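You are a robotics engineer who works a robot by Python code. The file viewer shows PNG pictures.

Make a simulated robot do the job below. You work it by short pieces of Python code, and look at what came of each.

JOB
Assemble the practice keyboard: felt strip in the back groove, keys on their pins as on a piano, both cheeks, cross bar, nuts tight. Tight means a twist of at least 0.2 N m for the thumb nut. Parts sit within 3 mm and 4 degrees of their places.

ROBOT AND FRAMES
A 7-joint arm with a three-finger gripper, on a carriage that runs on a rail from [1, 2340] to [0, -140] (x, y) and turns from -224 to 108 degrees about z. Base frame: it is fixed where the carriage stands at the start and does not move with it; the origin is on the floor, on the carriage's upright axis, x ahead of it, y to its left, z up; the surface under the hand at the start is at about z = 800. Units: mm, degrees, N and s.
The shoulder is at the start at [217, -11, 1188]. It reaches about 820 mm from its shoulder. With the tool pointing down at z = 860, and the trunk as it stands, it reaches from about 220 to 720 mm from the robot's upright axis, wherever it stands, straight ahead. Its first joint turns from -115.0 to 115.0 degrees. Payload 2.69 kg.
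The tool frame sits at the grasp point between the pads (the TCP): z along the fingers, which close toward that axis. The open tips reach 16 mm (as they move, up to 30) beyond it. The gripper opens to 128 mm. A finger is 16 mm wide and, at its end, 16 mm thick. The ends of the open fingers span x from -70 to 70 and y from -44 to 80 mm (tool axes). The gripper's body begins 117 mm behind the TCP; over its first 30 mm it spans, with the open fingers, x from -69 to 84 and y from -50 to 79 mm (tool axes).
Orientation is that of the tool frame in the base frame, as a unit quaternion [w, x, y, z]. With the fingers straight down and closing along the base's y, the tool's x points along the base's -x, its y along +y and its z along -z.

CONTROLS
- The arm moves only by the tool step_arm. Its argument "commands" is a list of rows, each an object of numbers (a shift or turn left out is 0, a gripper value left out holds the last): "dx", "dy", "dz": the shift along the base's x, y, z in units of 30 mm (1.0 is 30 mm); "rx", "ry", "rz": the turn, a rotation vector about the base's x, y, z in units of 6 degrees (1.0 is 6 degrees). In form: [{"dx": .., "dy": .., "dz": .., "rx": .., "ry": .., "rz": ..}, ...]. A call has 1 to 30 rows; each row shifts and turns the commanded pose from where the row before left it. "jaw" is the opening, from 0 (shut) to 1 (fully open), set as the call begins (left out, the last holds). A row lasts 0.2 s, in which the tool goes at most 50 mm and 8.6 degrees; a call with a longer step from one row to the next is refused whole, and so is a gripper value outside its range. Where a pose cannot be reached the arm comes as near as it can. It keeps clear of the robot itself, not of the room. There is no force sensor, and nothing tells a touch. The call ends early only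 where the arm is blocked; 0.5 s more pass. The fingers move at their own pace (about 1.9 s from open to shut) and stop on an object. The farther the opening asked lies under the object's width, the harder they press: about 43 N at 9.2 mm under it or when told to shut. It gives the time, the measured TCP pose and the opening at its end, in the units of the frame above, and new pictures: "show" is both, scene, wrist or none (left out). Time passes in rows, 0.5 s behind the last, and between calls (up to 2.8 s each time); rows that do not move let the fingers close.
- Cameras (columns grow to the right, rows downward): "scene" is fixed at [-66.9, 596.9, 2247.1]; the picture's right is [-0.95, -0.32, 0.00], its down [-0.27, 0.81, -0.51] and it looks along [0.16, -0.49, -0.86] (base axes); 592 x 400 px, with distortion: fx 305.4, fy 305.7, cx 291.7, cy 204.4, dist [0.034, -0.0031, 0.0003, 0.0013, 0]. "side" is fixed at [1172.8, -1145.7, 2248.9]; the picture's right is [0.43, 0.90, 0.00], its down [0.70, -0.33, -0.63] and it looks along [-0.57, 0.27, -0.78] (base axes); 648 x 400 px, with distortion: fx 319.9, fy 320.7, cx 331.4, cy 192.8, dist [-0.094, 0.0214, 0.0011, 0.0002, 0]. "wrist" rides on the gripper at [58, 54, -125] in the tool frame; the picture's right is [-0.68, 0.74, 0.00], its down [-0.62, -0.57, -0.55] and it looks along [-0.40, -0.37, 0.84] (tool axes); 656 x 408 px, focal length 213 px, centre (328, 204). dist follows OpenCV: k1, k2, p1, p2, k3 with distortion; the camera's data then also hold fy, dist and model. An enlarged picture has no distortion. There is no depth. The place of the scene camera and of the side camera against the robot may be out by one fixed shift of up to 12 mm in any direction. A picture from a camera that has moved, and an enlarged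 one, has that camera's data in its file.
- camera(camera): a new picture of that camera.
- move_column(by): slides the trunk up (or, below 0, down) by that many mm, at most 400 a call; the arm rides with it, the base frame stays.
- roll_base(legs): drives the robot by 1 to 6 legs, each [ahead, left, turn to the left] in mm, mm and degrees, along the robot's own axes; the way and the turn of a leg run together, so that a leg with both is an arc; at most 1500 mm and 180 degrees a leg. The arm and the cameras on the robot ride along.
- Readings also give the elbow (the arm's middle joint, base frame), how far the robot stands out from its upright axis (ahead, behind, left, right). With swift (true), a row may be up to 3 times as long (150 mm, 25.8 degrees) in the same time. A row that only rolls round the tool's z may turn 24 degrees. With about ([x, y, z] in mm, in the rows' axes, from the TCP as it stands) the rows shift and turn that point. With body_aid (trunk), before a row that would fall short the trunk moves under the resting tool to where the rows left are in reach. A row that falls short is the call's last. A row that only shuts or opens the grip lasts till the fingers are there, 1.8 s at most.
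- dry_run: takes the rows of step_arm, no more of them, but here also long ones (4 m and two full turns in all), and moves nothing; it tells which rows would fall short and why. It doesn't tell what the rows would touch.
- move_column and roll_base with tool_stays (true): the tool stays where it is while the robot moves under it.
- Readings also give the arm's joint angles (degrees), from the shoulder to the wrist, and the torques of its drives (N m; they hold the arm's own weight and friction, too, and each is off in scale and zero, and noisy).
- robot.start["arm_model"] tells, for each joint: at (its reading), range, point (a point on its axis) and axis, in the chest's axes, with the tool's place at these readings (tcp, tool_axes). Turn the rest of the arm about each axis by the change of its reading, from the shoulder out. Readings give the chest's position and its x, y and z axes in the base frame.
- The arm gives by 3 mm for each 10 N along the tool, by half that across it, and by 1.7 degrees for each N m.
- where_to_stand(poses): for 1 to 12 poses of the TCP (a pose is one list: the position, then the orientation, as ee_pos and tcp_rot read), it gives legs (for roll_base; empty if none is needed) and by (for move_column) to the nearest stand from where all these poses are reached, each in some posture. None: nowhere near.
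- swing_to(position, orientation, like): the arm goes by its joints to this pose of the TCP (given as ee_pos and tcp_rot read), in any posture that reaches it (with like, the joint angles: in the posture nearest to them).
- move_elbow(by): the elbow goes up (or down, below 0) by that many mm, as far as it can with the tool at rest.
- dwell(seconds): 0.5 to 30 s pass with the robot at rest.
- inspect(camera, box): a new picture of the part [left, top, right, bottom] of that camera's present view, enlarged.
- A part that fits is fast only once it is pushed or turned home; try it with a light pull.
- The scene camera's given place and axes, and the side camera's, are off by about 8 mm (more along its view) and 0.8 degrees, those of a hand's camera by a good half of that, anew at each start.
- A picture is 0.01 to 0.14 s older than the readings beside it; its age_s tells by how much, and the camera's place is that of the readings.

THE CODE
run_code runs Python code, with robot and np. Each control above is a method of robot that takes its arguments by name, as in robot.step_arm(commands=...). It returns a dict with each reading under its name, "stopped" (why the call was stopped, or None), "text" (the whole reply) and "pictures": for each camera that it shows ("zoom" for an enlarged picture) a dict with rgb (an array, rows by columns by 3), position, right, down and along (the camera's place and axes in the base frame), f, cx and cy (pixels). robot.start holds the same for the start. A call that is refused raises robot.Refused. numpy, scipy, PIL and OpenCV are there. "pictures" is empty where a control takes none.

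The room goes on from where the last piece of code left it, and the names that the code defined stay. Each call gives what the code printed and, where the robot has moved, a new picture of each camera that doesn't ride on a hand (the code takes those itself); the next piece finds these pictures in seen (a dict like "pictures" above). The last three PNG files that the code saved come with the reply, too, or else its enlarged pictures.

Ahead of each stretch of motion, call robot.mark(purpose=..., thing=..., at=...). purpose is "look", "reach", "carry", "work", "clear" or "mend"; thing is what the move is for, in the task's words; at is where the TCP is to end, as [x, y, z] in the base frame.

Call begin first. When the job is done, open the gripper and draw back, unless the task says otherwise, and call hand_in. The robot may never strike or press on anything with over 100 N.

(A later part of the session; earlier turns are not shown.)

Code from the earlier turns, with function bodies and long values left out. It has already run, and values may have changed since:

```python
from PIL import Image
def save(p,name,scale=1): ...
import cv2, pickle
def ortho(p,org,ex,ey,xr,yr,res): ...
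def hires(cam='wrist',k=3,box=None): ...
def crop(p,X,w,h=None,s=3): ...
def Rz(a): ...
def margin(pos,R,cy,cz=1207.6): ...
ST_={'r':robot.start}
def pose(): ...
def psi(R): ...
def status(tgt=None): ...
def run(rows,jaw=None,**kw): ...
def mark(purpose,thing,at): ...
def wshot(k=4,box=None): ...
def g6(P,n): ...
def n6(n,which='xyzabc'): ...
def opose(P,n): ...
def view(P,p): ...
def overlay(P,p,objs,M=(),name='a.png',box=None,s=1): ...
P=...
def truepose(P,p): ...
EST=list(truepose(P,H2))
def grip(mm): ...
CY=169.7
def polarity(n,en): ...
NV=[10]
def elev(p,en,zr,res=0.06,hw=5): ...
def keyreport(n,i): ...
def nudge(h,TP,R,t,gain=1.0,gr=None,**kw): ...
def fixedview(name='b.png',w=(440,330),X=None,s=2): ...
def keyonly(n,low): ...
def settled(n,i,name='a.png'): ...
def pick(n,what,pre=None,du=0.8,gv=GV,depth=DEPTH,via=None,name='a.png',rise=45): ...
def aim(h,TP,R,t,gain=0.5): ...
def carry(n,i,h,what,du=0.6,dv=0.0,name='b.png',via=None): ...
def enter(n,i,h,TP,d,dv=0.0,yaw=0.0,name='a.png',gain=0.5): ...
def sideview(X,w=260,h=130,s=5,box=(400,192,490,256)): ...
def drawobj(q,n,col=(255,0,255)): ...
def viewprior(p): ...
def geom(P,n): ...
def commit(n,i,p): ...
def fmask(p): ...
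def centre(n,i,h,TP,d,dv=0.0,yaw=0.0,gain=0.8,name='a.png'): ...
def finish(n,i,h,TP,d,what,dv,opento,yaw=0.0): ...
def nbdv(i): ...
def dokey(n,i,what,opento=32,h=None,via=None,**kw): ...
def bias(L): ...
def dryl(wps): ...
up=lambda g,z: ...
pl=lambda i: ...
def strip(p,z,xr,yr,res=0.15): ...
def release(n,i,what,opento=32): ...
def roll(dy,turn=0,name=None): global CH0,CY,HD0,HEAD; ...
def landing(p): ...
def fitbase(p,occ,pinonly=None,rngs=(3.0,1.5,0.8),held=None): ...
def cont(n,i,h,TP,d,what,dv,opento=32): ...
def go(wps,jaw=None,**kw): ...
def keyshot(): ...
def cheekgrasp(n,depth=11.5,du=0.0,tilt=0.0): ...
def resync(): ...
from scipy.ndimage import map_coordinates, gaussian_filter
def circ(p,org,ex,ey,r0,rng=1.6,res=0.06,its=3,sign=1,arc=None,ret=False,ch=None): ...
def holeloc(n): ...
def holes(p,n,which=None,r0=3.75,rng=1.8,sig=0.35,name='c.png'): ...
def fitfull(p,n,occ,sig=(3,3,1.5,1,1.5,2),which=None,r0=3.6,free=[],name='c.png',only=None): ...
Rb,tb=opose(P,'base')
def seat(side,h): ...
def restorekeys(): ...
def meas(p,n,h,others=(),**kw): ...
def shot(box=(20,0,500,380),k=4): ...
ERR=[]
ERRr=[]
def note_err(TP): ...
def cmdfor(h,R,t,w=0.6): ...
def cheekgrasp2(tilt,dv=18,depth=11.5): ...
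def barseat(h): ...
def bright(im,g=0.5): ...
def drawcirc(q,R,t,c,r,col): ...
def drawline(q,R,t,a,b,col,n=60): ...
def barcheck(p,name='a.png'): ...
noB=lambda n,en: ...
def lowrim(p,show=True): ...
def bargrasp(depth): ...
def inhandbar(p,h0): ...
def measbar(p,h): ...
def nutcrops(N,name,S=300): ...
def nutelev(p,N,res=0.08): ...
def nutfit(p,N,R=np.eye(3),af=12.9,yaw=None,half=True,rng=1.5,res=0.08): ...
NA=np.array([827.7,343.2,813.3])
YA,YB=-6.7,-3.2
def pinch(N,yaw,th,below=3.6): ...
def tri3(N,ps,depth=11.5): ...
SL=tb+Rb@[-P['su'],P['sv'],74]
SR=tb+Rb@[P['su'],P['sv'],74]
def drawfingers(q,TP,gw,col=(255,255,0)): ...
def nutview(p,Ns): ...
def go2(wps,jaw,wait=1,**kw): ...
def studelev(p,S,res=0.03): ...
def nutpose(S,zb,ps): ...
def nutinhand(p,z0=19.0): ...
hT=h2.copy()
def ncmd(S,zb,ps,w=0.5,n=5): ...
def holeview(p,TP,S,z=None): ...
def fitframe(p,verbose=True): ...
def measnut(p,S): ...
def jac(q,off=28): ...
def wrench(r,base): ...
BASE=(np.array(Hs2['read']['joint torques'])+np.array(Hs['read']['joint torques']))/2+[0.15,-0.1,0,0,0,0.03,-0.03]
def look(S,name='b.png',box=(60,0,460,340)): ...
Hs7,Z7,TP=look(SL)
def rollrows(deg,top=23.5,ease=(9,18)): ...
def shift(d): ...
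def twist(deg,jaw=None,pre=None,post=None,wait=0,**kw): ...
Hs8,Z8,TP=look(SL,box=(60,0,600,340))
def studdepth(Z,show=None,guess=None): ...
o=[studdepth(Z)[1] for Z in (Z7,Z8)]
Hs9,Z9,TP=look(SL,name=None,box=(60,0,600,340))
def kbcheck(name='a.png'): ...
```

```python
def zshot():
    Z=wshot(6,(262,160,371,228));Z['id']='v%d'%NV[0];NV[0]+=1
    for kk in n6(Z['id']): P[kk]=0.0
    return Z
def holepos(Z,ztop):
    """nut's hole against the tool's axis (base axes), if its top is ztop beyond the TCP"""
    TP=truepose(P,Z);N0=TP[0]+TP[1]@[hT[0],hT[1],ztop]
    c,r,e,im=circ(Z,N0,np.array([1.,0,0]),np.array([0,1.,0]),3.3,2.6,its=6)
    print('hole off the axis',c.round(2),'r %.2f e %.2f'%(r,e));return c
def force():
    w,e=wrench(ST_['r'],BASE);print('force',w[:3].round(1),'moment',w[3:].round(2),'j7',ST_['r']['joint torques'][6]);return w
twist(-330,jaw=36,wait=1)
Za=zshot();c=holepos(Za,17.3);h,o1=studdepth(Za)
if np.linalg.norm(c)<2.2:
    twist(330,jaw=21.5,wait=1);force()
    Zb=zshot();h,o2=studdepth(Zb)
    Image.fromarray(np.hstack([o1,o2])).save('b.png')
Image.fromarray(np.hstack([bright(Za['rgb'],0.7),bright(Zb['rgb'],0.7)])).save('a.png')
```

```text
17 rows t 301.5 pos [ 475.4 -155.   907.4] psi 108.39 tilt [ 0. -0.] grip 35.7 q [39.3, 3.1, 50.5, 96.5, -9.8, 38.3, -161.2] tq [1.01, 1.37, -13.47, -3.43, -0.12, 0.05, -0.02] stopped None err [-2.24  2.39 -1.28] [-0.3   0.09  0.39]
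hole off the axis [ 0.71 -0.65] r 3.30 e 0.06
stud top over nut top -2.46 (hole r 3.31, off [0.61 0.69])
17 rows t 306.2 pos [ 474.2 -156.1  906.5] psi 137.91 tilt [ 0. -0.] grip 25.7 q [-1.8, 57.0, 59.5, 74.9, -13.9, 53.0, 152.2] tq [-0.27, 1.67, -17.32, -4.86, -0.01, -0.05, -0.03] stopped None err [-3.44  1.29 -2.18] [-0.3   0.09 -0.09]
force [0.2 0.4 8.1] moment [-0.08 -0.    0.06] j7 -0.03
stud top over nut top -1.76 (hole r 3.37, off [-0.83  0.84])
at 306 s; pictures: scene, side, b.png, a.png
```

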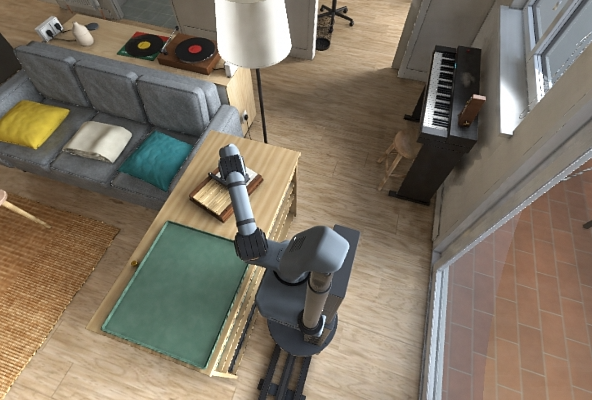

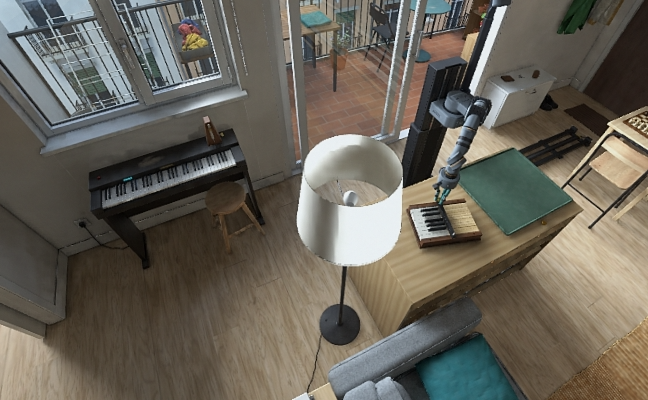

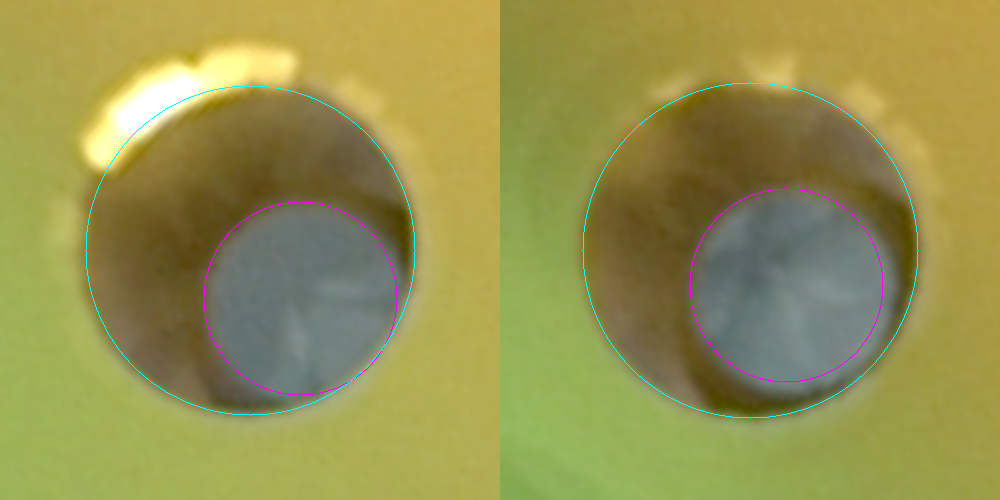

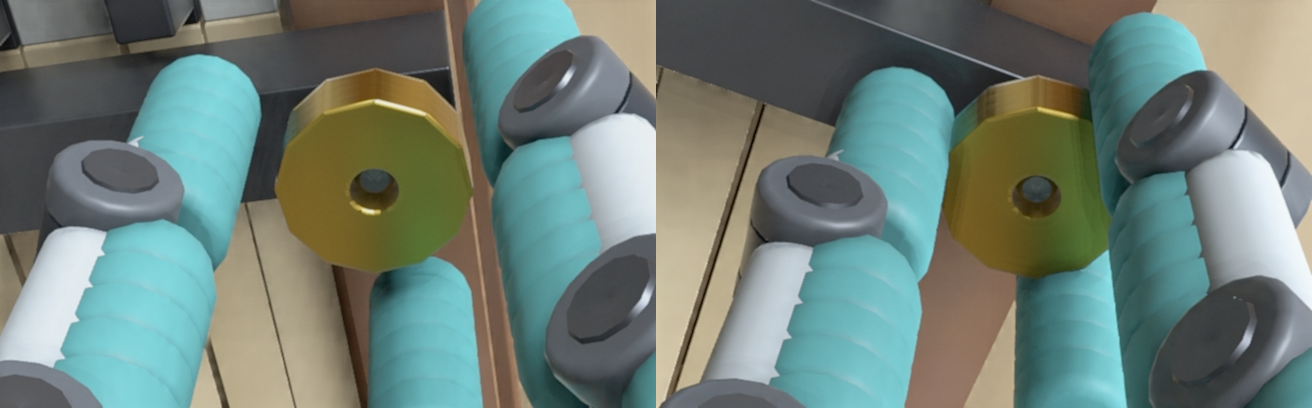

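```python
outs=[]
for i in range(2):
    twist(-330,jaw=36,wait=1)
    Za=zshot();c=holepos(Za,17.9+0.9*i)
    if np.linalg.norm(c)>2.6: print('off centre');break
    twist(330,jaw=21.5,wait=1);w=force()
    Zb=zshot();h,o2=studdepth(Zb);outs.append(o2)
    if abs(ST_['r']['joint torques'][6])>0.15: break
Image.fromarray(np.hstack(outs)).save('b.png')
Image.fromarray(np.hstack([bright(Za['rgb'],0.7),bright(Zb['rgb'],0.7)])).save('a.png')
```

```text
17 rows t 310.9 pos [ 475.7 -156.4  908. ] psi 107.82 tilt [-0.0012 -0.0016] grip 35.9 q [38.4, 4.3, 50.8, 96.0, -10.1, 38.5, -160.8] tq [0.38, 1.58, -13.38, -3.62, 0.0, -0.07, 0.06] stopped None err [-1.94  0.99 -0.68] [-0.39  0.15 -0.18]
hole off the axis [ 0.29 -0.26] r 3.26 e 0.06
17 rows t 315.6 pos [ 475.3 -156.7  907.2] psi 137.80 tilt [-0.0019  0.0007] grip 26.1 q [-1.7, 56.9, 59.7, 74.5, -14.1, 53.5, 152.4] tq [0.48, 1.28, -16.09, -4.67, -0.03, 0.0, -0.06] stopped None err [-2.34  0.69 -1.48] [-0.25  0.19 -0.2 ]
force [ 0.3 -0.2  5.7] moment [0.14 0.04 0.08] j7 -0.06
stud top over nut top -0.78 (hole r 3.34, off [-0.31  0.32])
17 rows t 320.9 pos [ 475.3 -156.2  907.3] psi 107.98 tilt [-0.0028 -0.0004] grip 35.7 q [38.3, 4.4, 51.0, 95.8, -10.0, 38.6, -161.2] tq [0.5, 1.58, -13.39, -3.22, 0.0, -0.08, 0.05] stopped None err [-2.34  1.19 -1.38] [-0.32  0.25 -0.02]
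hole off the axis [0.24 0.01] r 3.27 e 0.06
17 rows t 325.1 pos [ 474.3 -156.4  905.9] psi 137.69 tilt [ 0.0063 -0.0003] grip 26.2 q [-1.4, 56.7, 58.9, 75.6, -13.5, 52.7, 152.2] tq [-0.59, 1.72, -14.38, -2.82, 0.05, 0.51, 0.04] stopped None err [-3.34  0.99 -2.78] [-0.31 -0.27 -0.31]
force [-1.   2.3  3.1] moment [-0.13 -0.02 -0.01] j7 0.04
stud top over nut top 0.24 (hole r 3.34, off [-0.23  0.33])
at 325 s; pictures: scene, side, b.png, a.png
```

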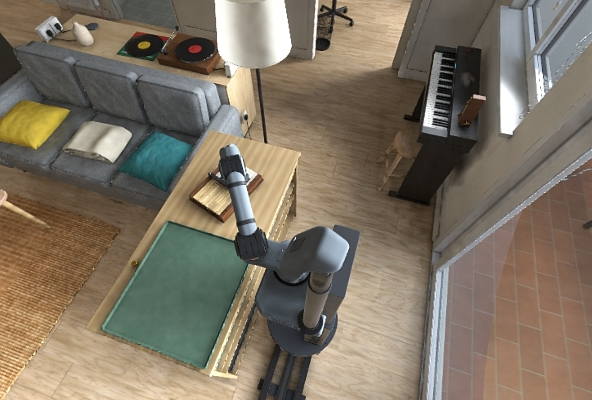

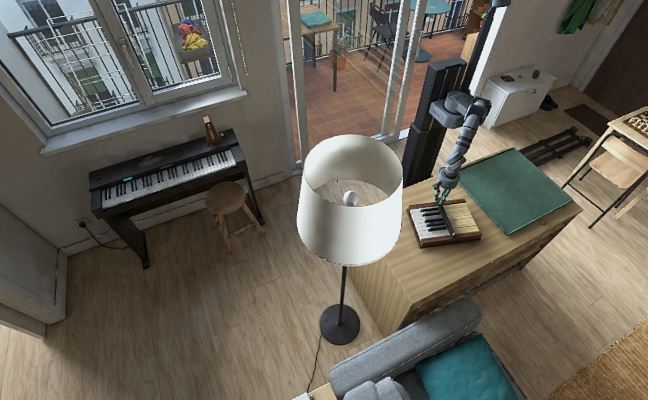

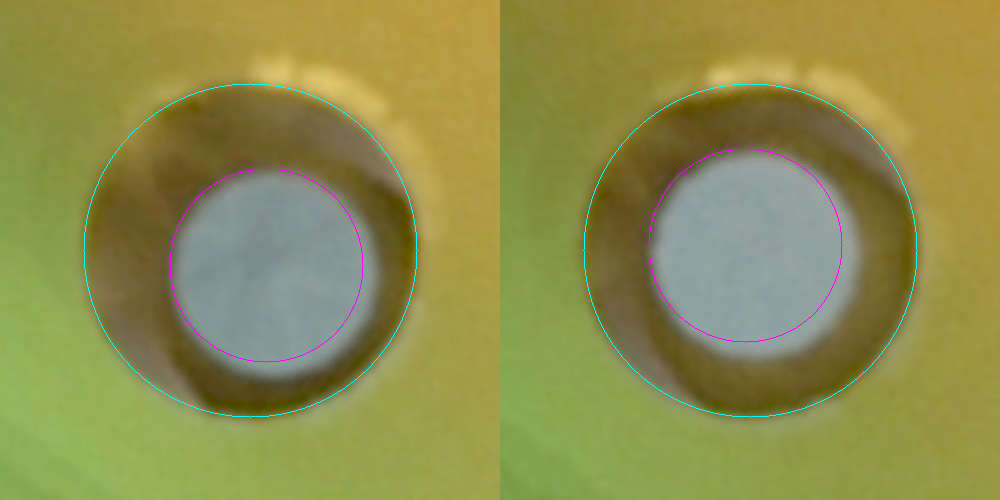

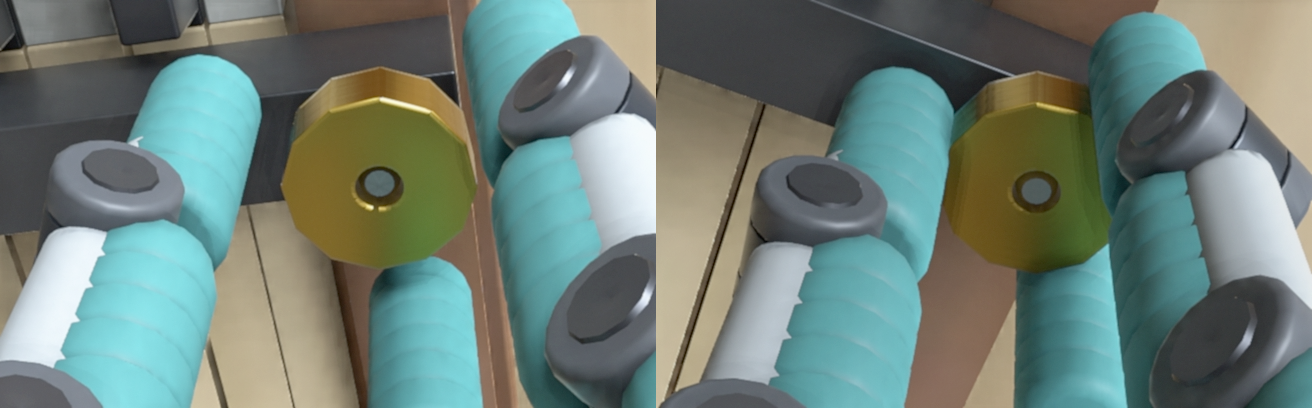

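```python
def studdepth2(Z):
    TP=truepose(P,Z);q=view(P,Z);ex,ey=TP[1][:,0],-TP[1][:,1];N0=TP[0]+TP[1]@hT
    c,r,e,im=circ(Z,N0,ex,ey,3.3,2.0,res=0.03,its=5);N1=N0+c[0]*ex+c[1]*ey
    c2,r2,e2,im2=circ(Z,N1,ex,ey,2.05,0.9,res=0.03,its=4,sign=-1,ch=[-0.3,0,1])
    d=N1-q['position'];dl=np.array([d@ex,d@ey])/(d@TP[1][:,2]);h=c2@dl/(dl@dl)
    print('stud top over nut top %.2f (r %.2f, hole r %.2f, nut top at %.1f)'%(h,r2,r,hT[2]-c@dl/(dl@dl)));return h,bright(cv2.convertScaleAbs(im2,alpha=2),0.6)
print(studdepth2(Zb)[0])
twist(-330,jaw=36,wait=1,post=[0,0,0.7])
Za=zshot();c=holepos(Za,19)
outs=[]
if np.linalg.norm(c)<2.6:
    for i,a in enumerate((180,75,75)):
        twist(a,jaw=22.5 if i==0 else None,wait=1 if i==0 else 0);w=force()
        Zb=zshot();h,o2=studdepth2(Zb);outs.append(cv2.resize(o2,(400,400)))
        if abs(ST_['r']['joint torques'][6])>0.13: break
Image.fromarray(np.hstack(outs)).save('b.png')
Image.fromarray(np.hstack([bright(Za['rgb'],0.7),bright(Zb['rgb'],0.7)])).save('a.png')
```

```text
stud top over nut top -0.26 (r 2.04, hole r 3.35, nut top at 17.2)
-0.2559922737428493
18 rows t 329.1 pos [ 474.3 -156.7  907.4] psi 108.23 tilt [-0.0012 -0.0016] grip 36.1 q [39.1, 3.3, 50.3, 96.0, -10.1, 39.1, -161.2] tq [0.87, 1.1, -13.65, -3.57, 0.01, 0.11, -0.02] stopped None err [-3.34  0.69 -1.98] [-0.39  0.15  0.23]
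hole off the axis [-0.23 -0.64] r 3.28 e 0.03
11 rows t 332.2 pos [ 474.8 -156.3  908.7] psi -71.51 tilt [0.0014 0.0088] grip 27.1 q [14.9, 36.6, 54.0, 87.2, -11.1, 45.5, 7.2] tq [0.53, 2.35, -13.74, -3.64, 0.25, 0.41, 0.33] stopped None err [-2.84  1.09 -0.68] [0.21 0.   0.48]
force [-0.4  0.2  1.5] moment [ 0.19  0.03 -0.31] j7 0.33
stud top over nut top 0.15 (r 2.03, hole r 3.36, nut top at 19.4)
at 332 s; pictures: scene, side, b.png, a.png
```

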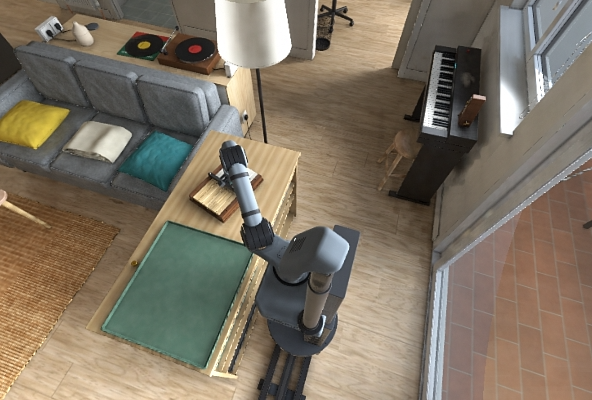

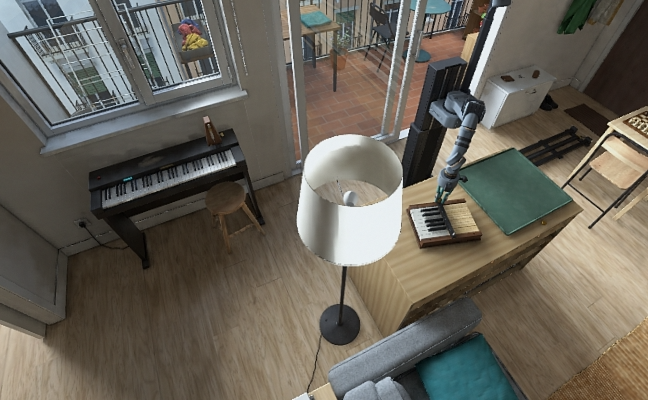

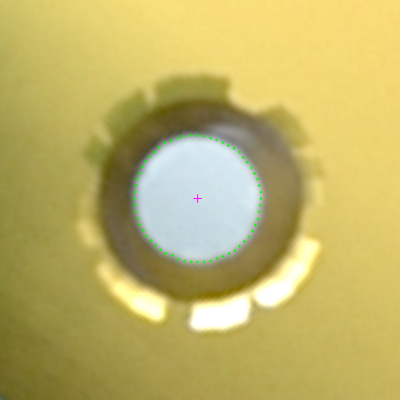

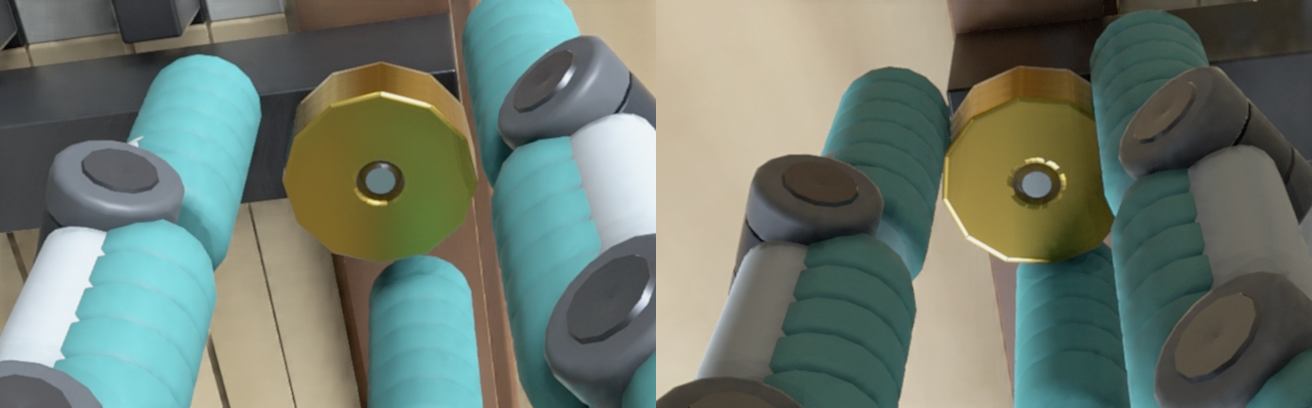

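```python
def nutyaw(Z,ztop):
    TP=truepose(P,Z);N0=TP[0]+TP[1]@[hT[0],hT[1],ztop];q=view(P,Z)
    c,r,e,im=circ(Z,N0,np.array([1.,0,0]),np.array([0,1.,0]),3.3,2.6,its=6);N1=N0+[*c,0]
    W=16;res=0.05;im,m=ortho(q,N1,[1,0,0],[0,1,0],(-W,W),(-W,W),res);f=gaussian_filter(im.astype(float),(2,2,0));g=np.sqrt((np.gradient(f,axis=0)**2).sum(2)+(np.gradient(f,axis=1)**2).sum(2))
    g=np.minimum(g,np.percentile(g,97));sc=[];ys=np.arange(0,30,0.25);th=np.radians(np.arange(0,360,1.))
    for y0 in ys:
        da=np.radians((np.degrees(th)-y0+15)%30-15)
        sc.append(max(map_coordinates(g,[(W-a/np.cos(da)*np.sin(th))/res,(W+a/np.cos(da)*np.cos(th))/res],order=1).mean() for a in np.arange(12.5,13.4,0.05)))
    y=ys[int(np.argmax(sc))];print('flats at %.1f (hand %.1f)'%(y,psi(TP[1])%30));return y
nutyaw(Za,19);nutyaw(Zb,19.4)
twist(6,jaw=19.2,wait=1,ease=(2,3));w=force()
Zc=zshot();h,o2=studdepth2(Zc);nutyaw(Zc,19.4)
Image.fromarray(np.hstack([bright(Zb['rgb'],0.7),bright(Zc['rgb'],0.7)])).save('a.png')
```

```text
flats at 19.2 (hand 18.1)
flats at 29.5 (hand 18.4)
4 rows t 333.3 pos [ 474.6 -156.4  908.6] psi -77.82 tilt [0.0032 0.0103] grip 27.1 q [14.1, 37.6, 54.1, 86.9, -11.1, 45.6, 13.0] tq [0.1, 1.96, -14.03, -3.87, 0.03, 0.27, 0.17] stopped None err [-3.04  0.99 -0.78] [ 0.29 -0.1   0.18]
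force [-0.1  0.2  2.1] moment [ 0.07  0.18 -0.14] j7 0.17
stud top over nut top -0.23 (r 2.03, hole r 3.70, nut top at 19.3)
flats at 1.5 (hand 12.1)
at 333 s; pictures: scene, side, a.png
```

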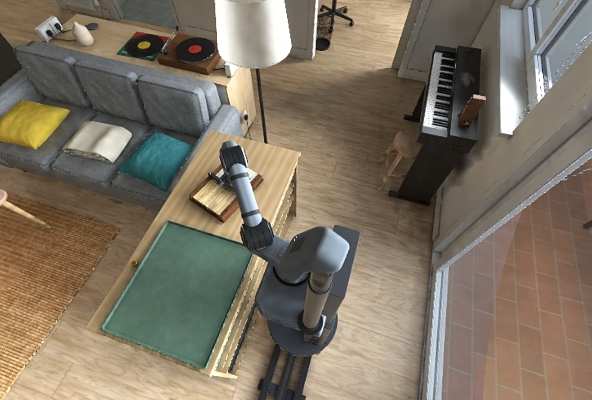

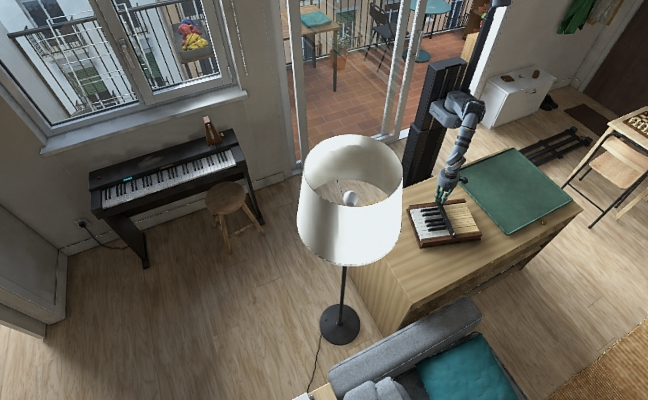

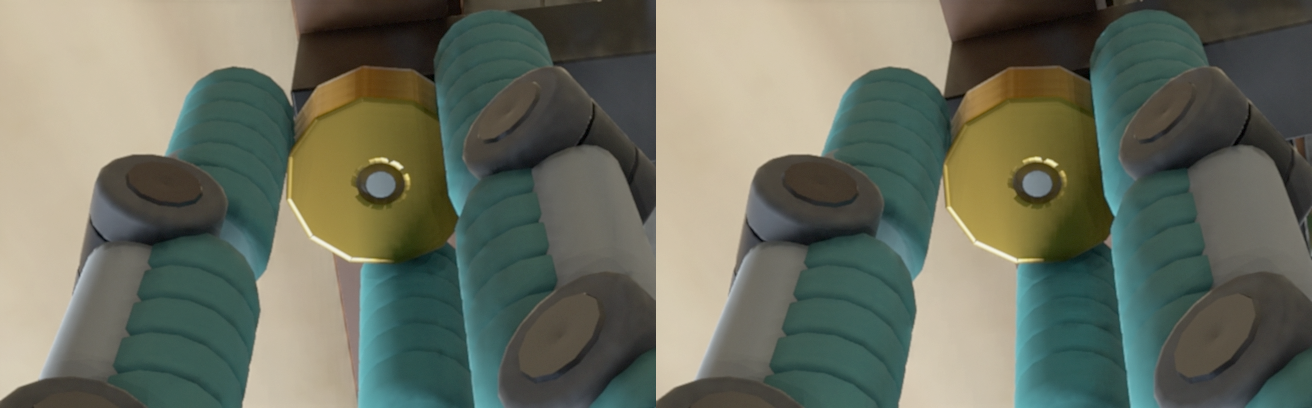

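```python
twist(18,ease=(4,6),top=6);w=force()
Zd=zshot();h,o2=studdepth2(Zd);nutyaw(Zd,19.4)
Image.fromarray(np.hstack([bright(Zc['rgb'],0.7),bright(Zd['rgb'],0.7)])).save('a.png')
```

```text
4 rows t 334.4 pos [ 474.7 -156.3  908.6] psi -95.27 tilt [0.006  0.0082] grip 26.4 q [12.1, 40.2, 54.6, 85.8, -11.3, 46.3, 29.9] tq [0.25, 1.12, -13.52, -2.95, 0.41, 0.87, 0.37] stopped None err [-2.94  1.09 -0.78] [ 0.17 -0.26  0.73]
force [-0.3  2.   2. ] moment [ 0.14  0.14 -0.34] j7 0.37
stud top over nut top 0.37 (r 2.03, hole r 3.44, nut top at 19.7)
flats at 1.2 (hand 24.5)
at 334 s; pictures: scene, side, a.png
```

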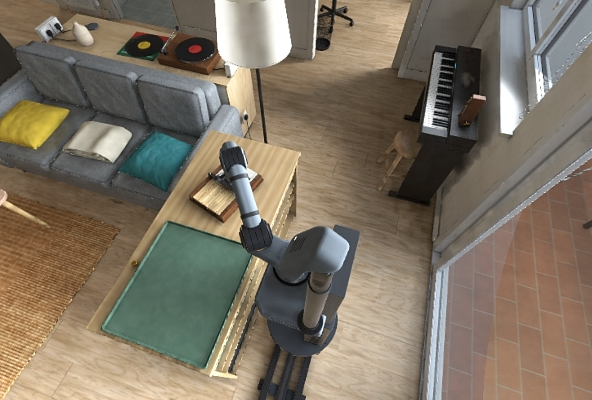

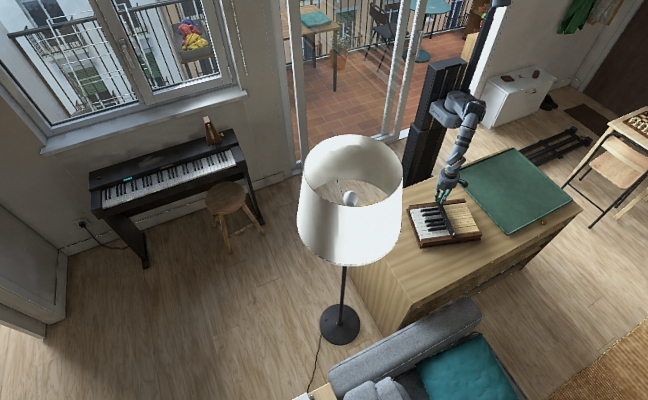

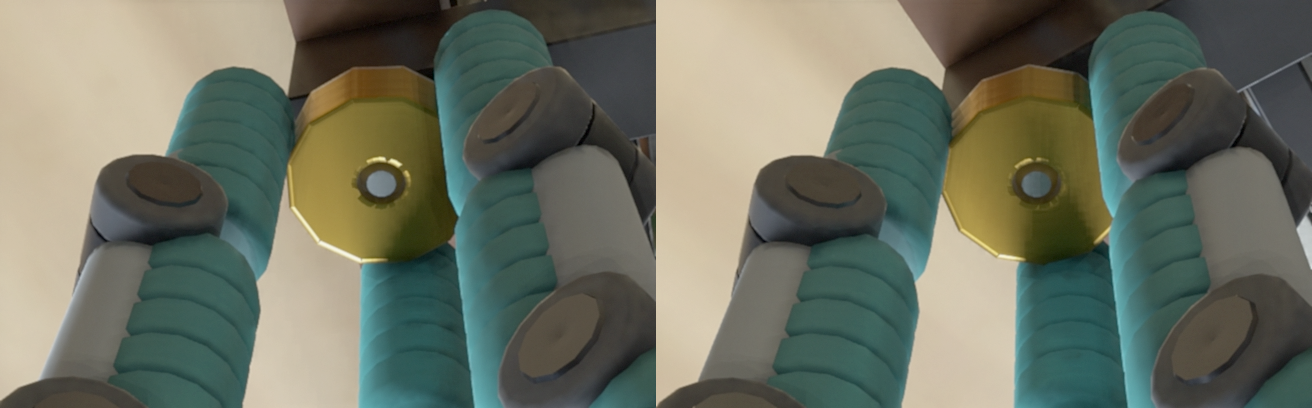

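```python
CYn=ST_['r']['chest position'][1]-1.2;print(CYn,CY,ST_['r']['chest position'])
for yw in(YA,YA+30):
    for th in(27,28,29,30,31):
        g=pinch(NA,yw,th);print(round(yw,1),th,g[0].round(1),round(margin(g[0],g[1],CYn,cz=1213),1))
TH2=30;g=pinch(NA,YA,TH2,below=2.0)
u1=(EST[0]+[0,0,34],EST[1]);hv=(g[0]+[-6,0,26],g[1]);hv0=(g[0]+[-35,-30,70],g[1])
cy3=-90;dy=cy3-CYn;ps=pinch(SR+[0,0,14+12],YA,TH2,below=2.0)
dryl([u1,hv0,hv,g,(g[0]+[-5,0,28],g[1]),(g[0]+[-90,-30,30],g[1]),(ps[0]+[0,-dy,0],ps[1])])
print(ps[0]+[0,-dy,0])
```

```text
217.8 214.0 [0.4, 219.0, 1207.8]
-6.7 27 [828.4 343.1 834.8] 8.1
-6.7 28 [828.  343.2 834.8] 12.1
-6.7 29 [827.6 343.2 834.8] 15.9
-6.7 30 [827.1 343.3 834.8] 19.7
-6.7 31 [826.7 343.3 834.8] 23.4
23.3 27 [828.4 343.5 834.8] 9.5
23.3 28 [828.  343.3 834.8] 13.5
23.3 29 [827.6 343.1 834.8] 17.4
23.3 30 [827.2 343.  834.8] 21.2
23.3 31 [826.8 342.8 834.8] 25.0
every row is in reach
[680.54904546  86.83118992 937.90085944]
at 334 s; pictures: scene, side
```

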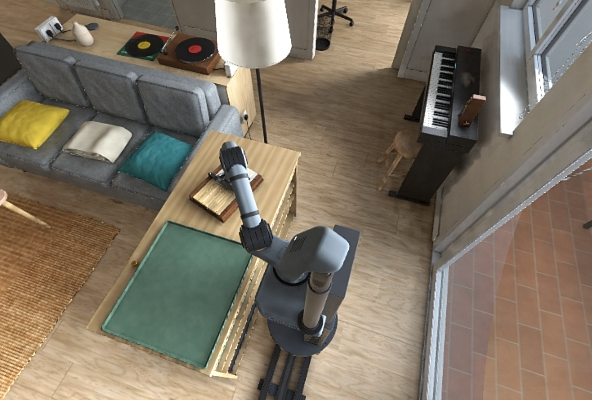

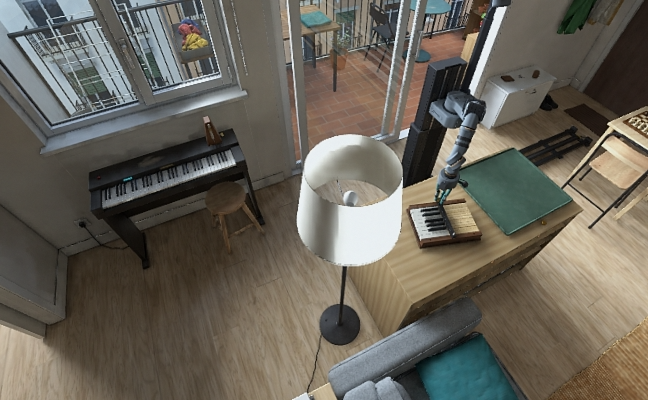

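```python
g=pinch(NA,YA,TH2,below=1.6);eb=np.array([-2.4,2.0,0.0])
u1=(EST[0]+[0,0,38],EST[1]);hv=(g[0]-eb+[-5,0,25],g[1]);hv0=(g[0]+[-35,-30,70],g[1])
mark('clear','thumb nut',u1[0])
grip(43)
Ze=zshot();studdepth2(Ze);nutyaw(Ze,19.5)
mark('reach','thumb nut',g[0])
go([u1,hv0,hv],blend=21,vend=7)
Hm=shot((0,60,492,340));TP=nutview(Hm,[NA]);ERR.clear();ERRr.clear();note_err(TP)
N2,y2,im=nutfit(Hm,NA)
save(Hm,'a.png',0.7);Image.fromarray(bright(Ze['rgb'],0.7)).save('b.png')
```

```text
t 335.1 pos [ 475.  -155.2  907.9] psi -96.00 tilt [0.0046 0.0068] grip 43.3 q [11.9, 40.4, 54.5, 86.0, -11.2, 46.2, 30.6] tq [0.9, 1.34, -13.97, -4.04, -0.04, 0.11, 0.02] stopped None err [-2.64  2.19 -1.48] [ 0.1  -0.18 -0.  ]
stud top over nut top 0.41 (r 2.02, hole r 3.47, nut top at 18.2)
flats at 0.8 (hand 24.0)
23 rows t 340.1 pos [822.5 345.2 860.8] psi 26.83 tilt [ 0.4939 -0.0625] grip 43.3 q [-17.2, 5.0, 77.7, 54.2, -31.8, 25.1, 3.6] tq [0.39, 1.61, -16.97, -5.0, -0.3, -0.77, 0.06] stopped None err [-2.04  3.93 -0.98] [-0.16  0.16 -0.19]
  hole [ 0.03 -0.49] 3.22 0.06
 view [ 0.04  0.44 -0.09 -0.01 -0.05 -0.1 ] [ 0.2 -0.1]
true-cmd [-1.62  3.92 -0.33] [-0.13  0.31 -0.1 ] | fk-cmd [-1.54 -0.23 -4.65] [-0.11  0.35 -0.06]
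hole [827.7  343.17 813.3 ] r 3.22 e 0.06 | outline off [0.01 0.02] apothem 13.01 flats at 23.5 cost 0.58
at 340 s; pictures: scene, side, a.png, b.png
```

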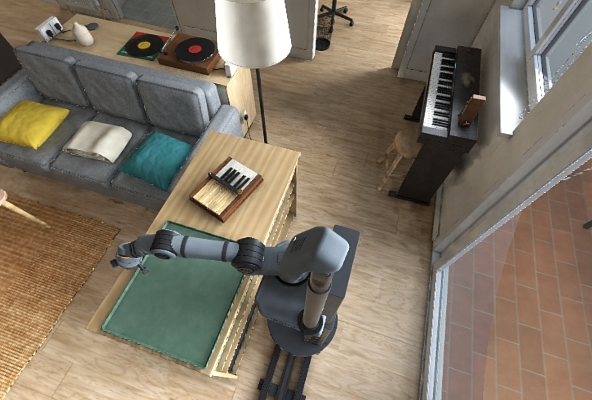

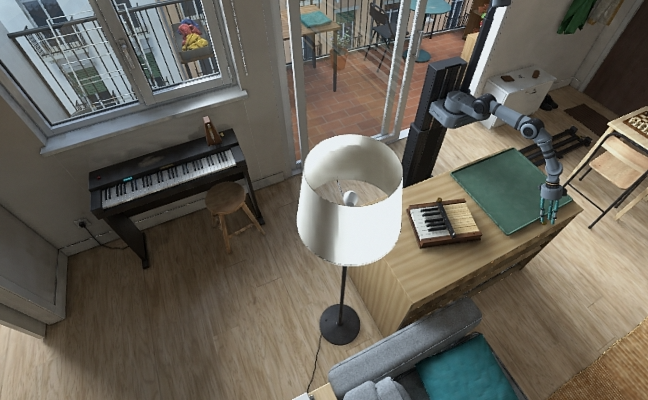

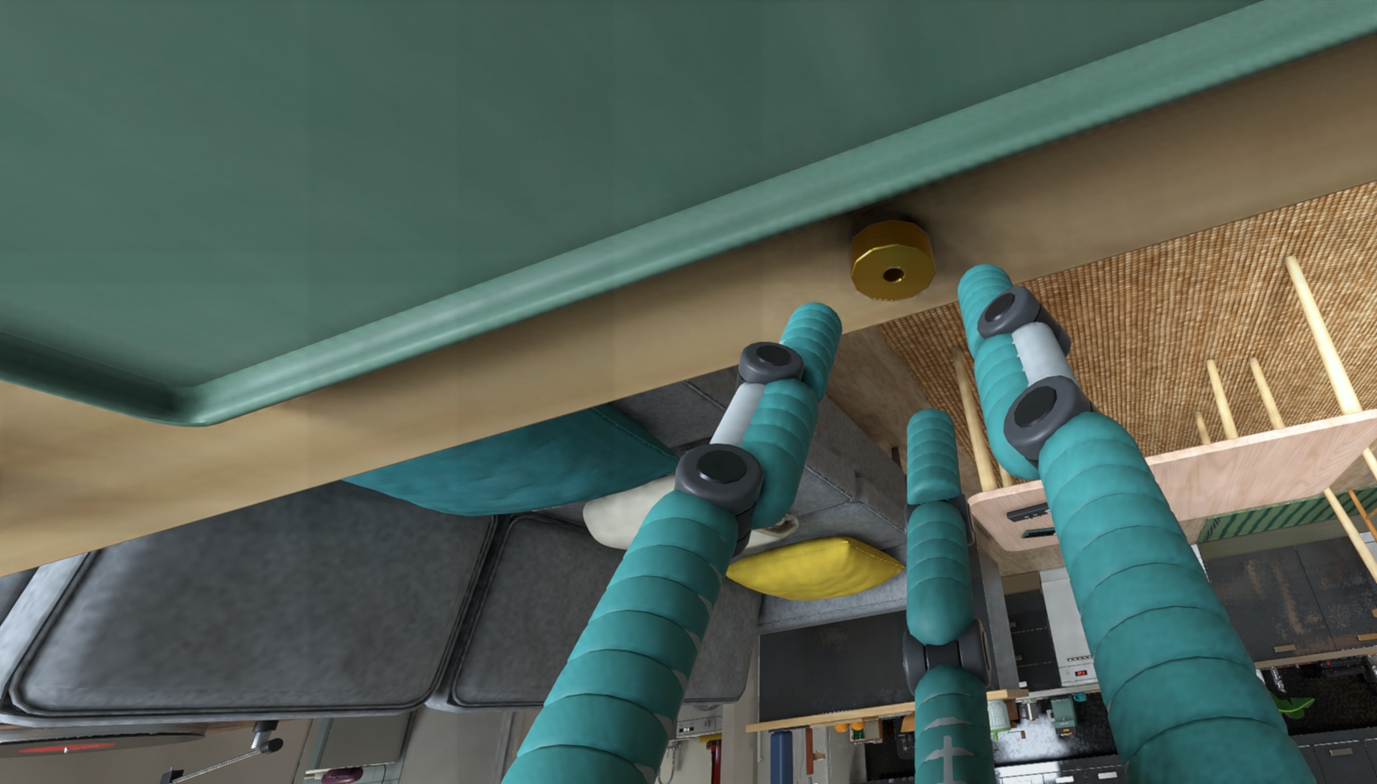

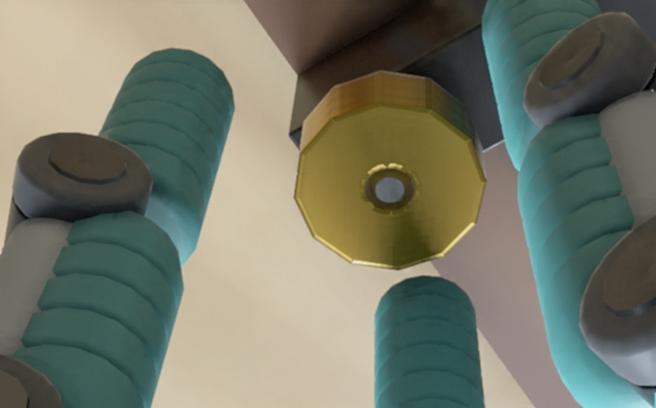

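```python
e=np.array([-2.0,3.4,-0.3])
go([(g[0]-e,g[1])],v=12,acc=7,vend=4)
Hm2=shot((246,100,410,302));TP=nutview(Hm2,[NA]);d=TP[0]-g[0];print('vs wanted',d.round(2))
if abs(d[0])<2.5 and abs(d[1])<2.5 and d[2]<2.2:
    grip(23.5)
    Gm=shot((246,100,410,302))
    for k,v in zip(n6(Gm['id']),g6(P,Hm2['id'])): P[k]=0.3*v
    TP=landing(Gm)
    N2,y2,im=nutfit(Gm,NA+[1,0,0]);hN=TP[1].T@(N2-TP[0]);print('in hand',hN.round(2),'wanted',(g[1].T@(NA-g[0])).round(2))
    Image.fromarray(np.hstack([bright(Hm2['rgb'],0.7),bright(Gm['rgb'],0.7)])).save('a.png');Image.fromarray(im).save('b.png')
```

```text
4 rows t 341.1 pos [826.5 341.7 838.5] psi 26.90 tilt [ 0.4919 -0.0605] grip 43.3 q [-16.2, 4.0, 83.0, 48.3, -31.2, 25.6, 2.6] tq [1.31, 1.39, -15.96, -4.98, -0.23, -0.57, -0.05] stopped None err [-2.64  1.83  1.42] [-0.11  0.3  -0.07]
  hole [-1.62 -0.93] 3.21 0.04
 view [ 0.71  1.09  0.58  0.01 -0.02  0.02] [0.5 0.2]
true-cmd [-2.91  3.92 -0.06] [-0.09  0.29 -0.01] | fk-cmd [-2.51 -0.48 -4.45] [-0.08  0.28  0.07]
vs wanted [-0.91  0.52  0.24]
t 342.0 pos [827.1 342.4 836.4] psi 26.90 tilt [ 0.4919 -0.0605] grip 32.3 q [-16.2, 4.1, 83.2, 48.1, -31.2, 25.6, 2.6] tq [0.39, 1.57, -16.78, -5.53, -0.29, -0.64, 0.01] stopped None err [-2.04  2.53 -0.68] [-0.11  0.3  -0.07]
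true-cmd [-2.72  3.37 -0.46] [-0.03  0.24 -0.01] | fk-cmd [-2.36 -1.56 -5.46] [-0.08  0.28 -0.03]
hole [829.2  342.29 813.3 ] r 3.27 e 0.03 | outline off [-0.34  0.07] apothem 13.29 flats at 23.0 cost 1.31
in hand [ 8.16  4.04 21.67] wanted [ 9.74  5.62 20.61]
at 342 s; pictures: scene, side, a.png, b.png
```

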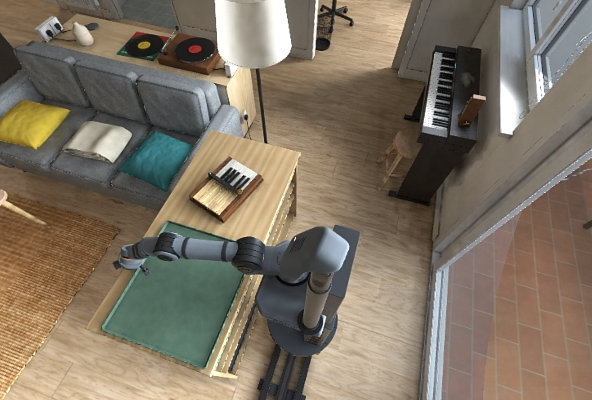

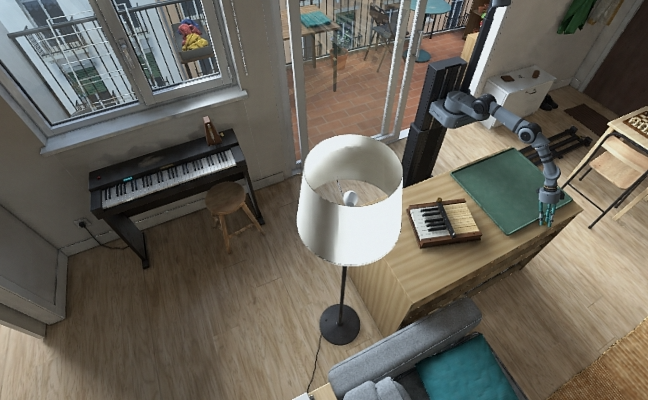

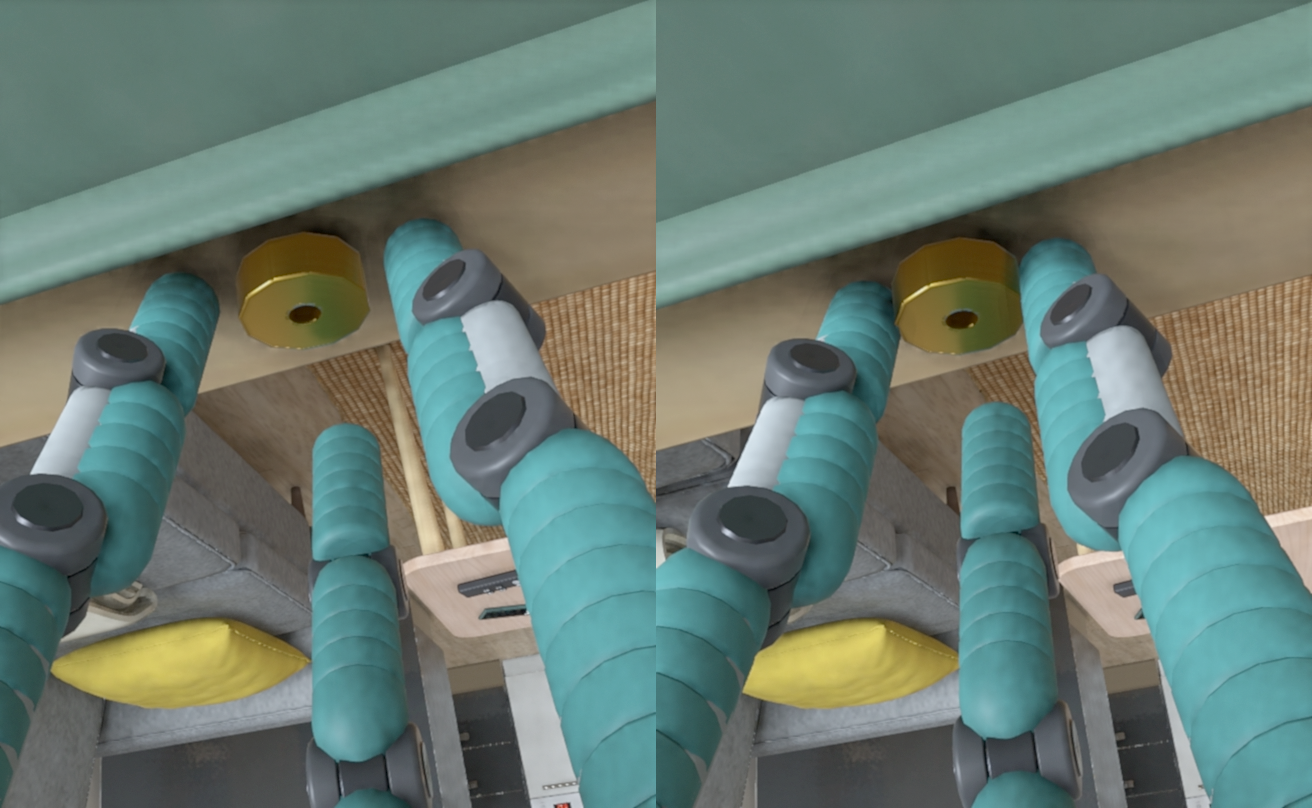

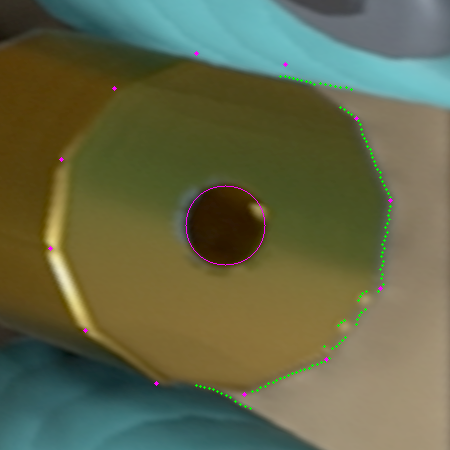

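```python
Rn=TP[1].copy()   # hand's orientation at which the nut is level
def pinchpose(S,zb): return S+[0,0,zb+13.9]-Rn@hN,Rn
Rp=EST[1];ps=pinchpose(SR,14);dy=-90-CYn
mark('carry','thumb nut',pinchpose(SR,-8)[0])
go([(EST[0]+[-4,0,30],Rp),(EST[0]+[-85,-12,32],Rp),(EST[0]+[-115,-60,80],Rp),(ps[0]+[2,-dy,0],Rp)],blend=22,acc=9,v=36)
if ST_['r']['grip_width']>30:
    CH0=np.array(ST_['r']['chest position']);CH0[0]*=0.5
    roll(dy);resync();ERR.clear();ERRr.clear()
    Hp=shot((60,0,600,340))
    Mb=fitframe(Hp);TP=landing(Hp);note_err(TP)
    Nh=TP[0]+TP[1]@hN;c,r,e,im=circ(Hp,Nh,np.array([1.,0,0]),np.array([0,1.,0]),3.25,1.3);print('hole',c.round(2),round(r,2),'underside - stud top',(Nh-[0,0,13.9]-SR).round(2))
    overlay(P,Hp,['bar','ch1','ch2'],Mb,name='a.png',s=0.7)
```

```text
15 rows t 345.4 pos [678.5  90.7 938. ] psi 26.86 tilt [ 0.49  -0.059] grip 32.3 q [-16.0, 40.4, 46.8, 108.4, -64.6, -11.1, 23.9] tq [-0.22, 1.94, -13.53, -3.55, 0.16, -0.54, -0.01] stopped None err [-1.84  3.   -2.04] [-0.02  0.43 -0.05]
chest [0.2, -83.6, 1207.1] -0.89 None t 347.8 pos [ 678.1 -215.1  938.1] psi 26.49 tilt [ 0.4899 -0.0625] grip 32.3 q [-16.2, 40.6, 46.9, 108.4, -64.5, -11.1, 23.8] tq [0.23, 1.26, -13.44, -3.46, 0.08, -0.59, 0.03] stopped None err [-1.83  4.15 -1.94] [-0.03  0.41 -0.06]
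    ch1 -121.0 [0.05 0.  ] r 3.54 e 0.06
    ch1 121.0 [-0.18 -0.03] r 3.55 e 0.04
frame fit holes 2 ['ch1cR', 'ch1cF', 'ch1cB', 'barbL', 'barbF', 'barbB'] med 0.71 [ 1.02 -1.47  0.43 -0.08  0.1  -0.  ] sd [0.12 0.07 0.08]
true-cmd [-0.36  0.98 -0.25] [-0.02 -0.04 -0.09] | fk-cmd [-1.16  0.16 -0.26] [ 0.01 -0.04  0.05]
hole [0.05 0.01] 3.27 underside - stud top [-0.3   5.5  11.53]
at 348 s; pictures: scene, side, a.png
```

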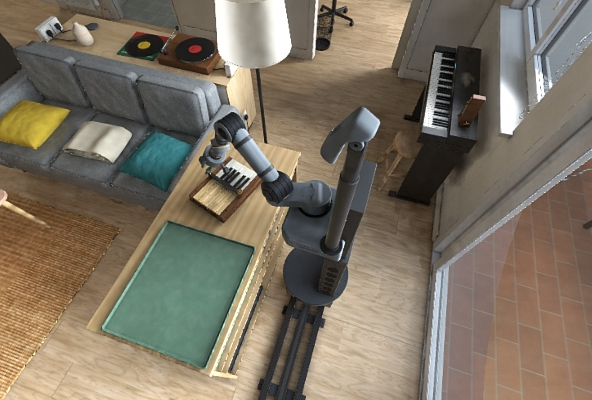

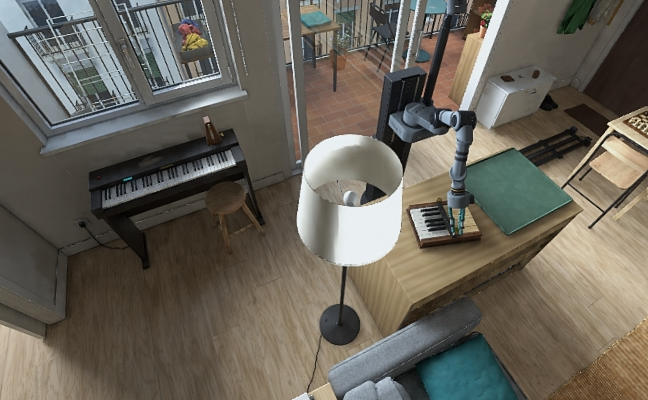

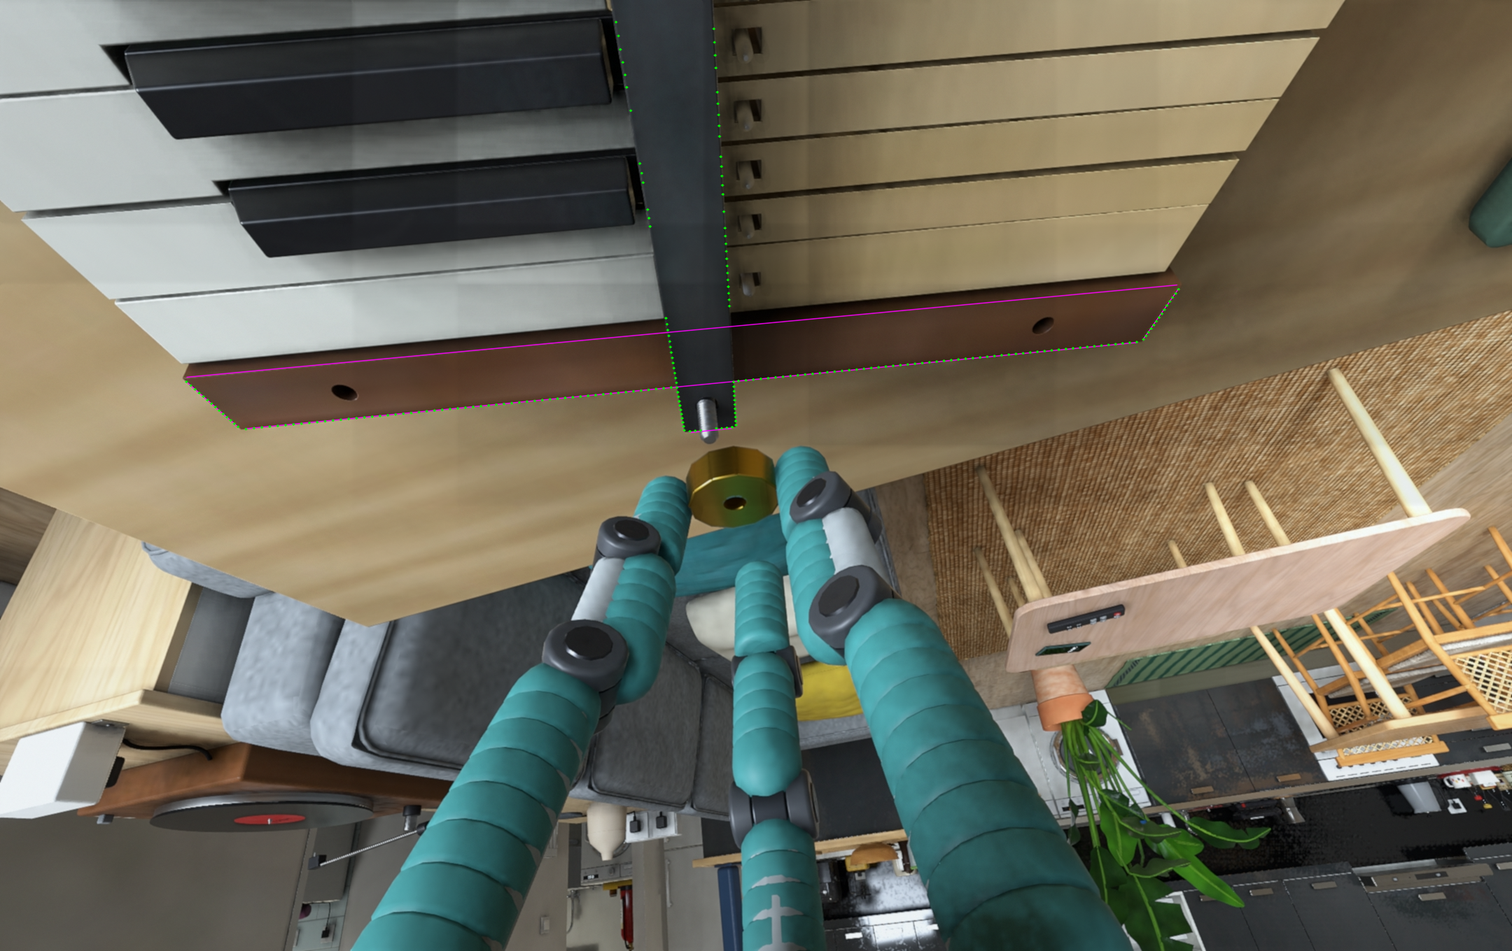

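```python
def sidecheck(TP,name='b.png'):
    a=hires('side',6,(420,200,500,250));q=crop(view(P,a),SR+[0,0,8],80,90,10);q['rgb']=np.ascontiguousarray(bright(q['rgb'],0.7))
    Nh=TP[0]+TP[1]@hN;Rw=TP[1]@Rn.T
    drawcirc(q,Rw,Nh,[0,0,0],13.1,(255,0,255));drawcirc(q,Rw,Nh,[0,0,-10],13.1,(255,0,255));drawcirc(q,Rw,Nh,[0,0,0],3.2,(255,0,255));drawcirc(q,np.eye(3),SR,[0,0,0],2.05,(0,255,255));drawcirc(q,np.eye(3),SR,[0,0,-14.4],3,(0,255,255))
    save(q,name);return a
sa=sidecheck(TP)
Image.fromarray(studelev(Hp,SR)).save('a.png')
```

```text
at 348 s; pictures: b.png, a.png
```

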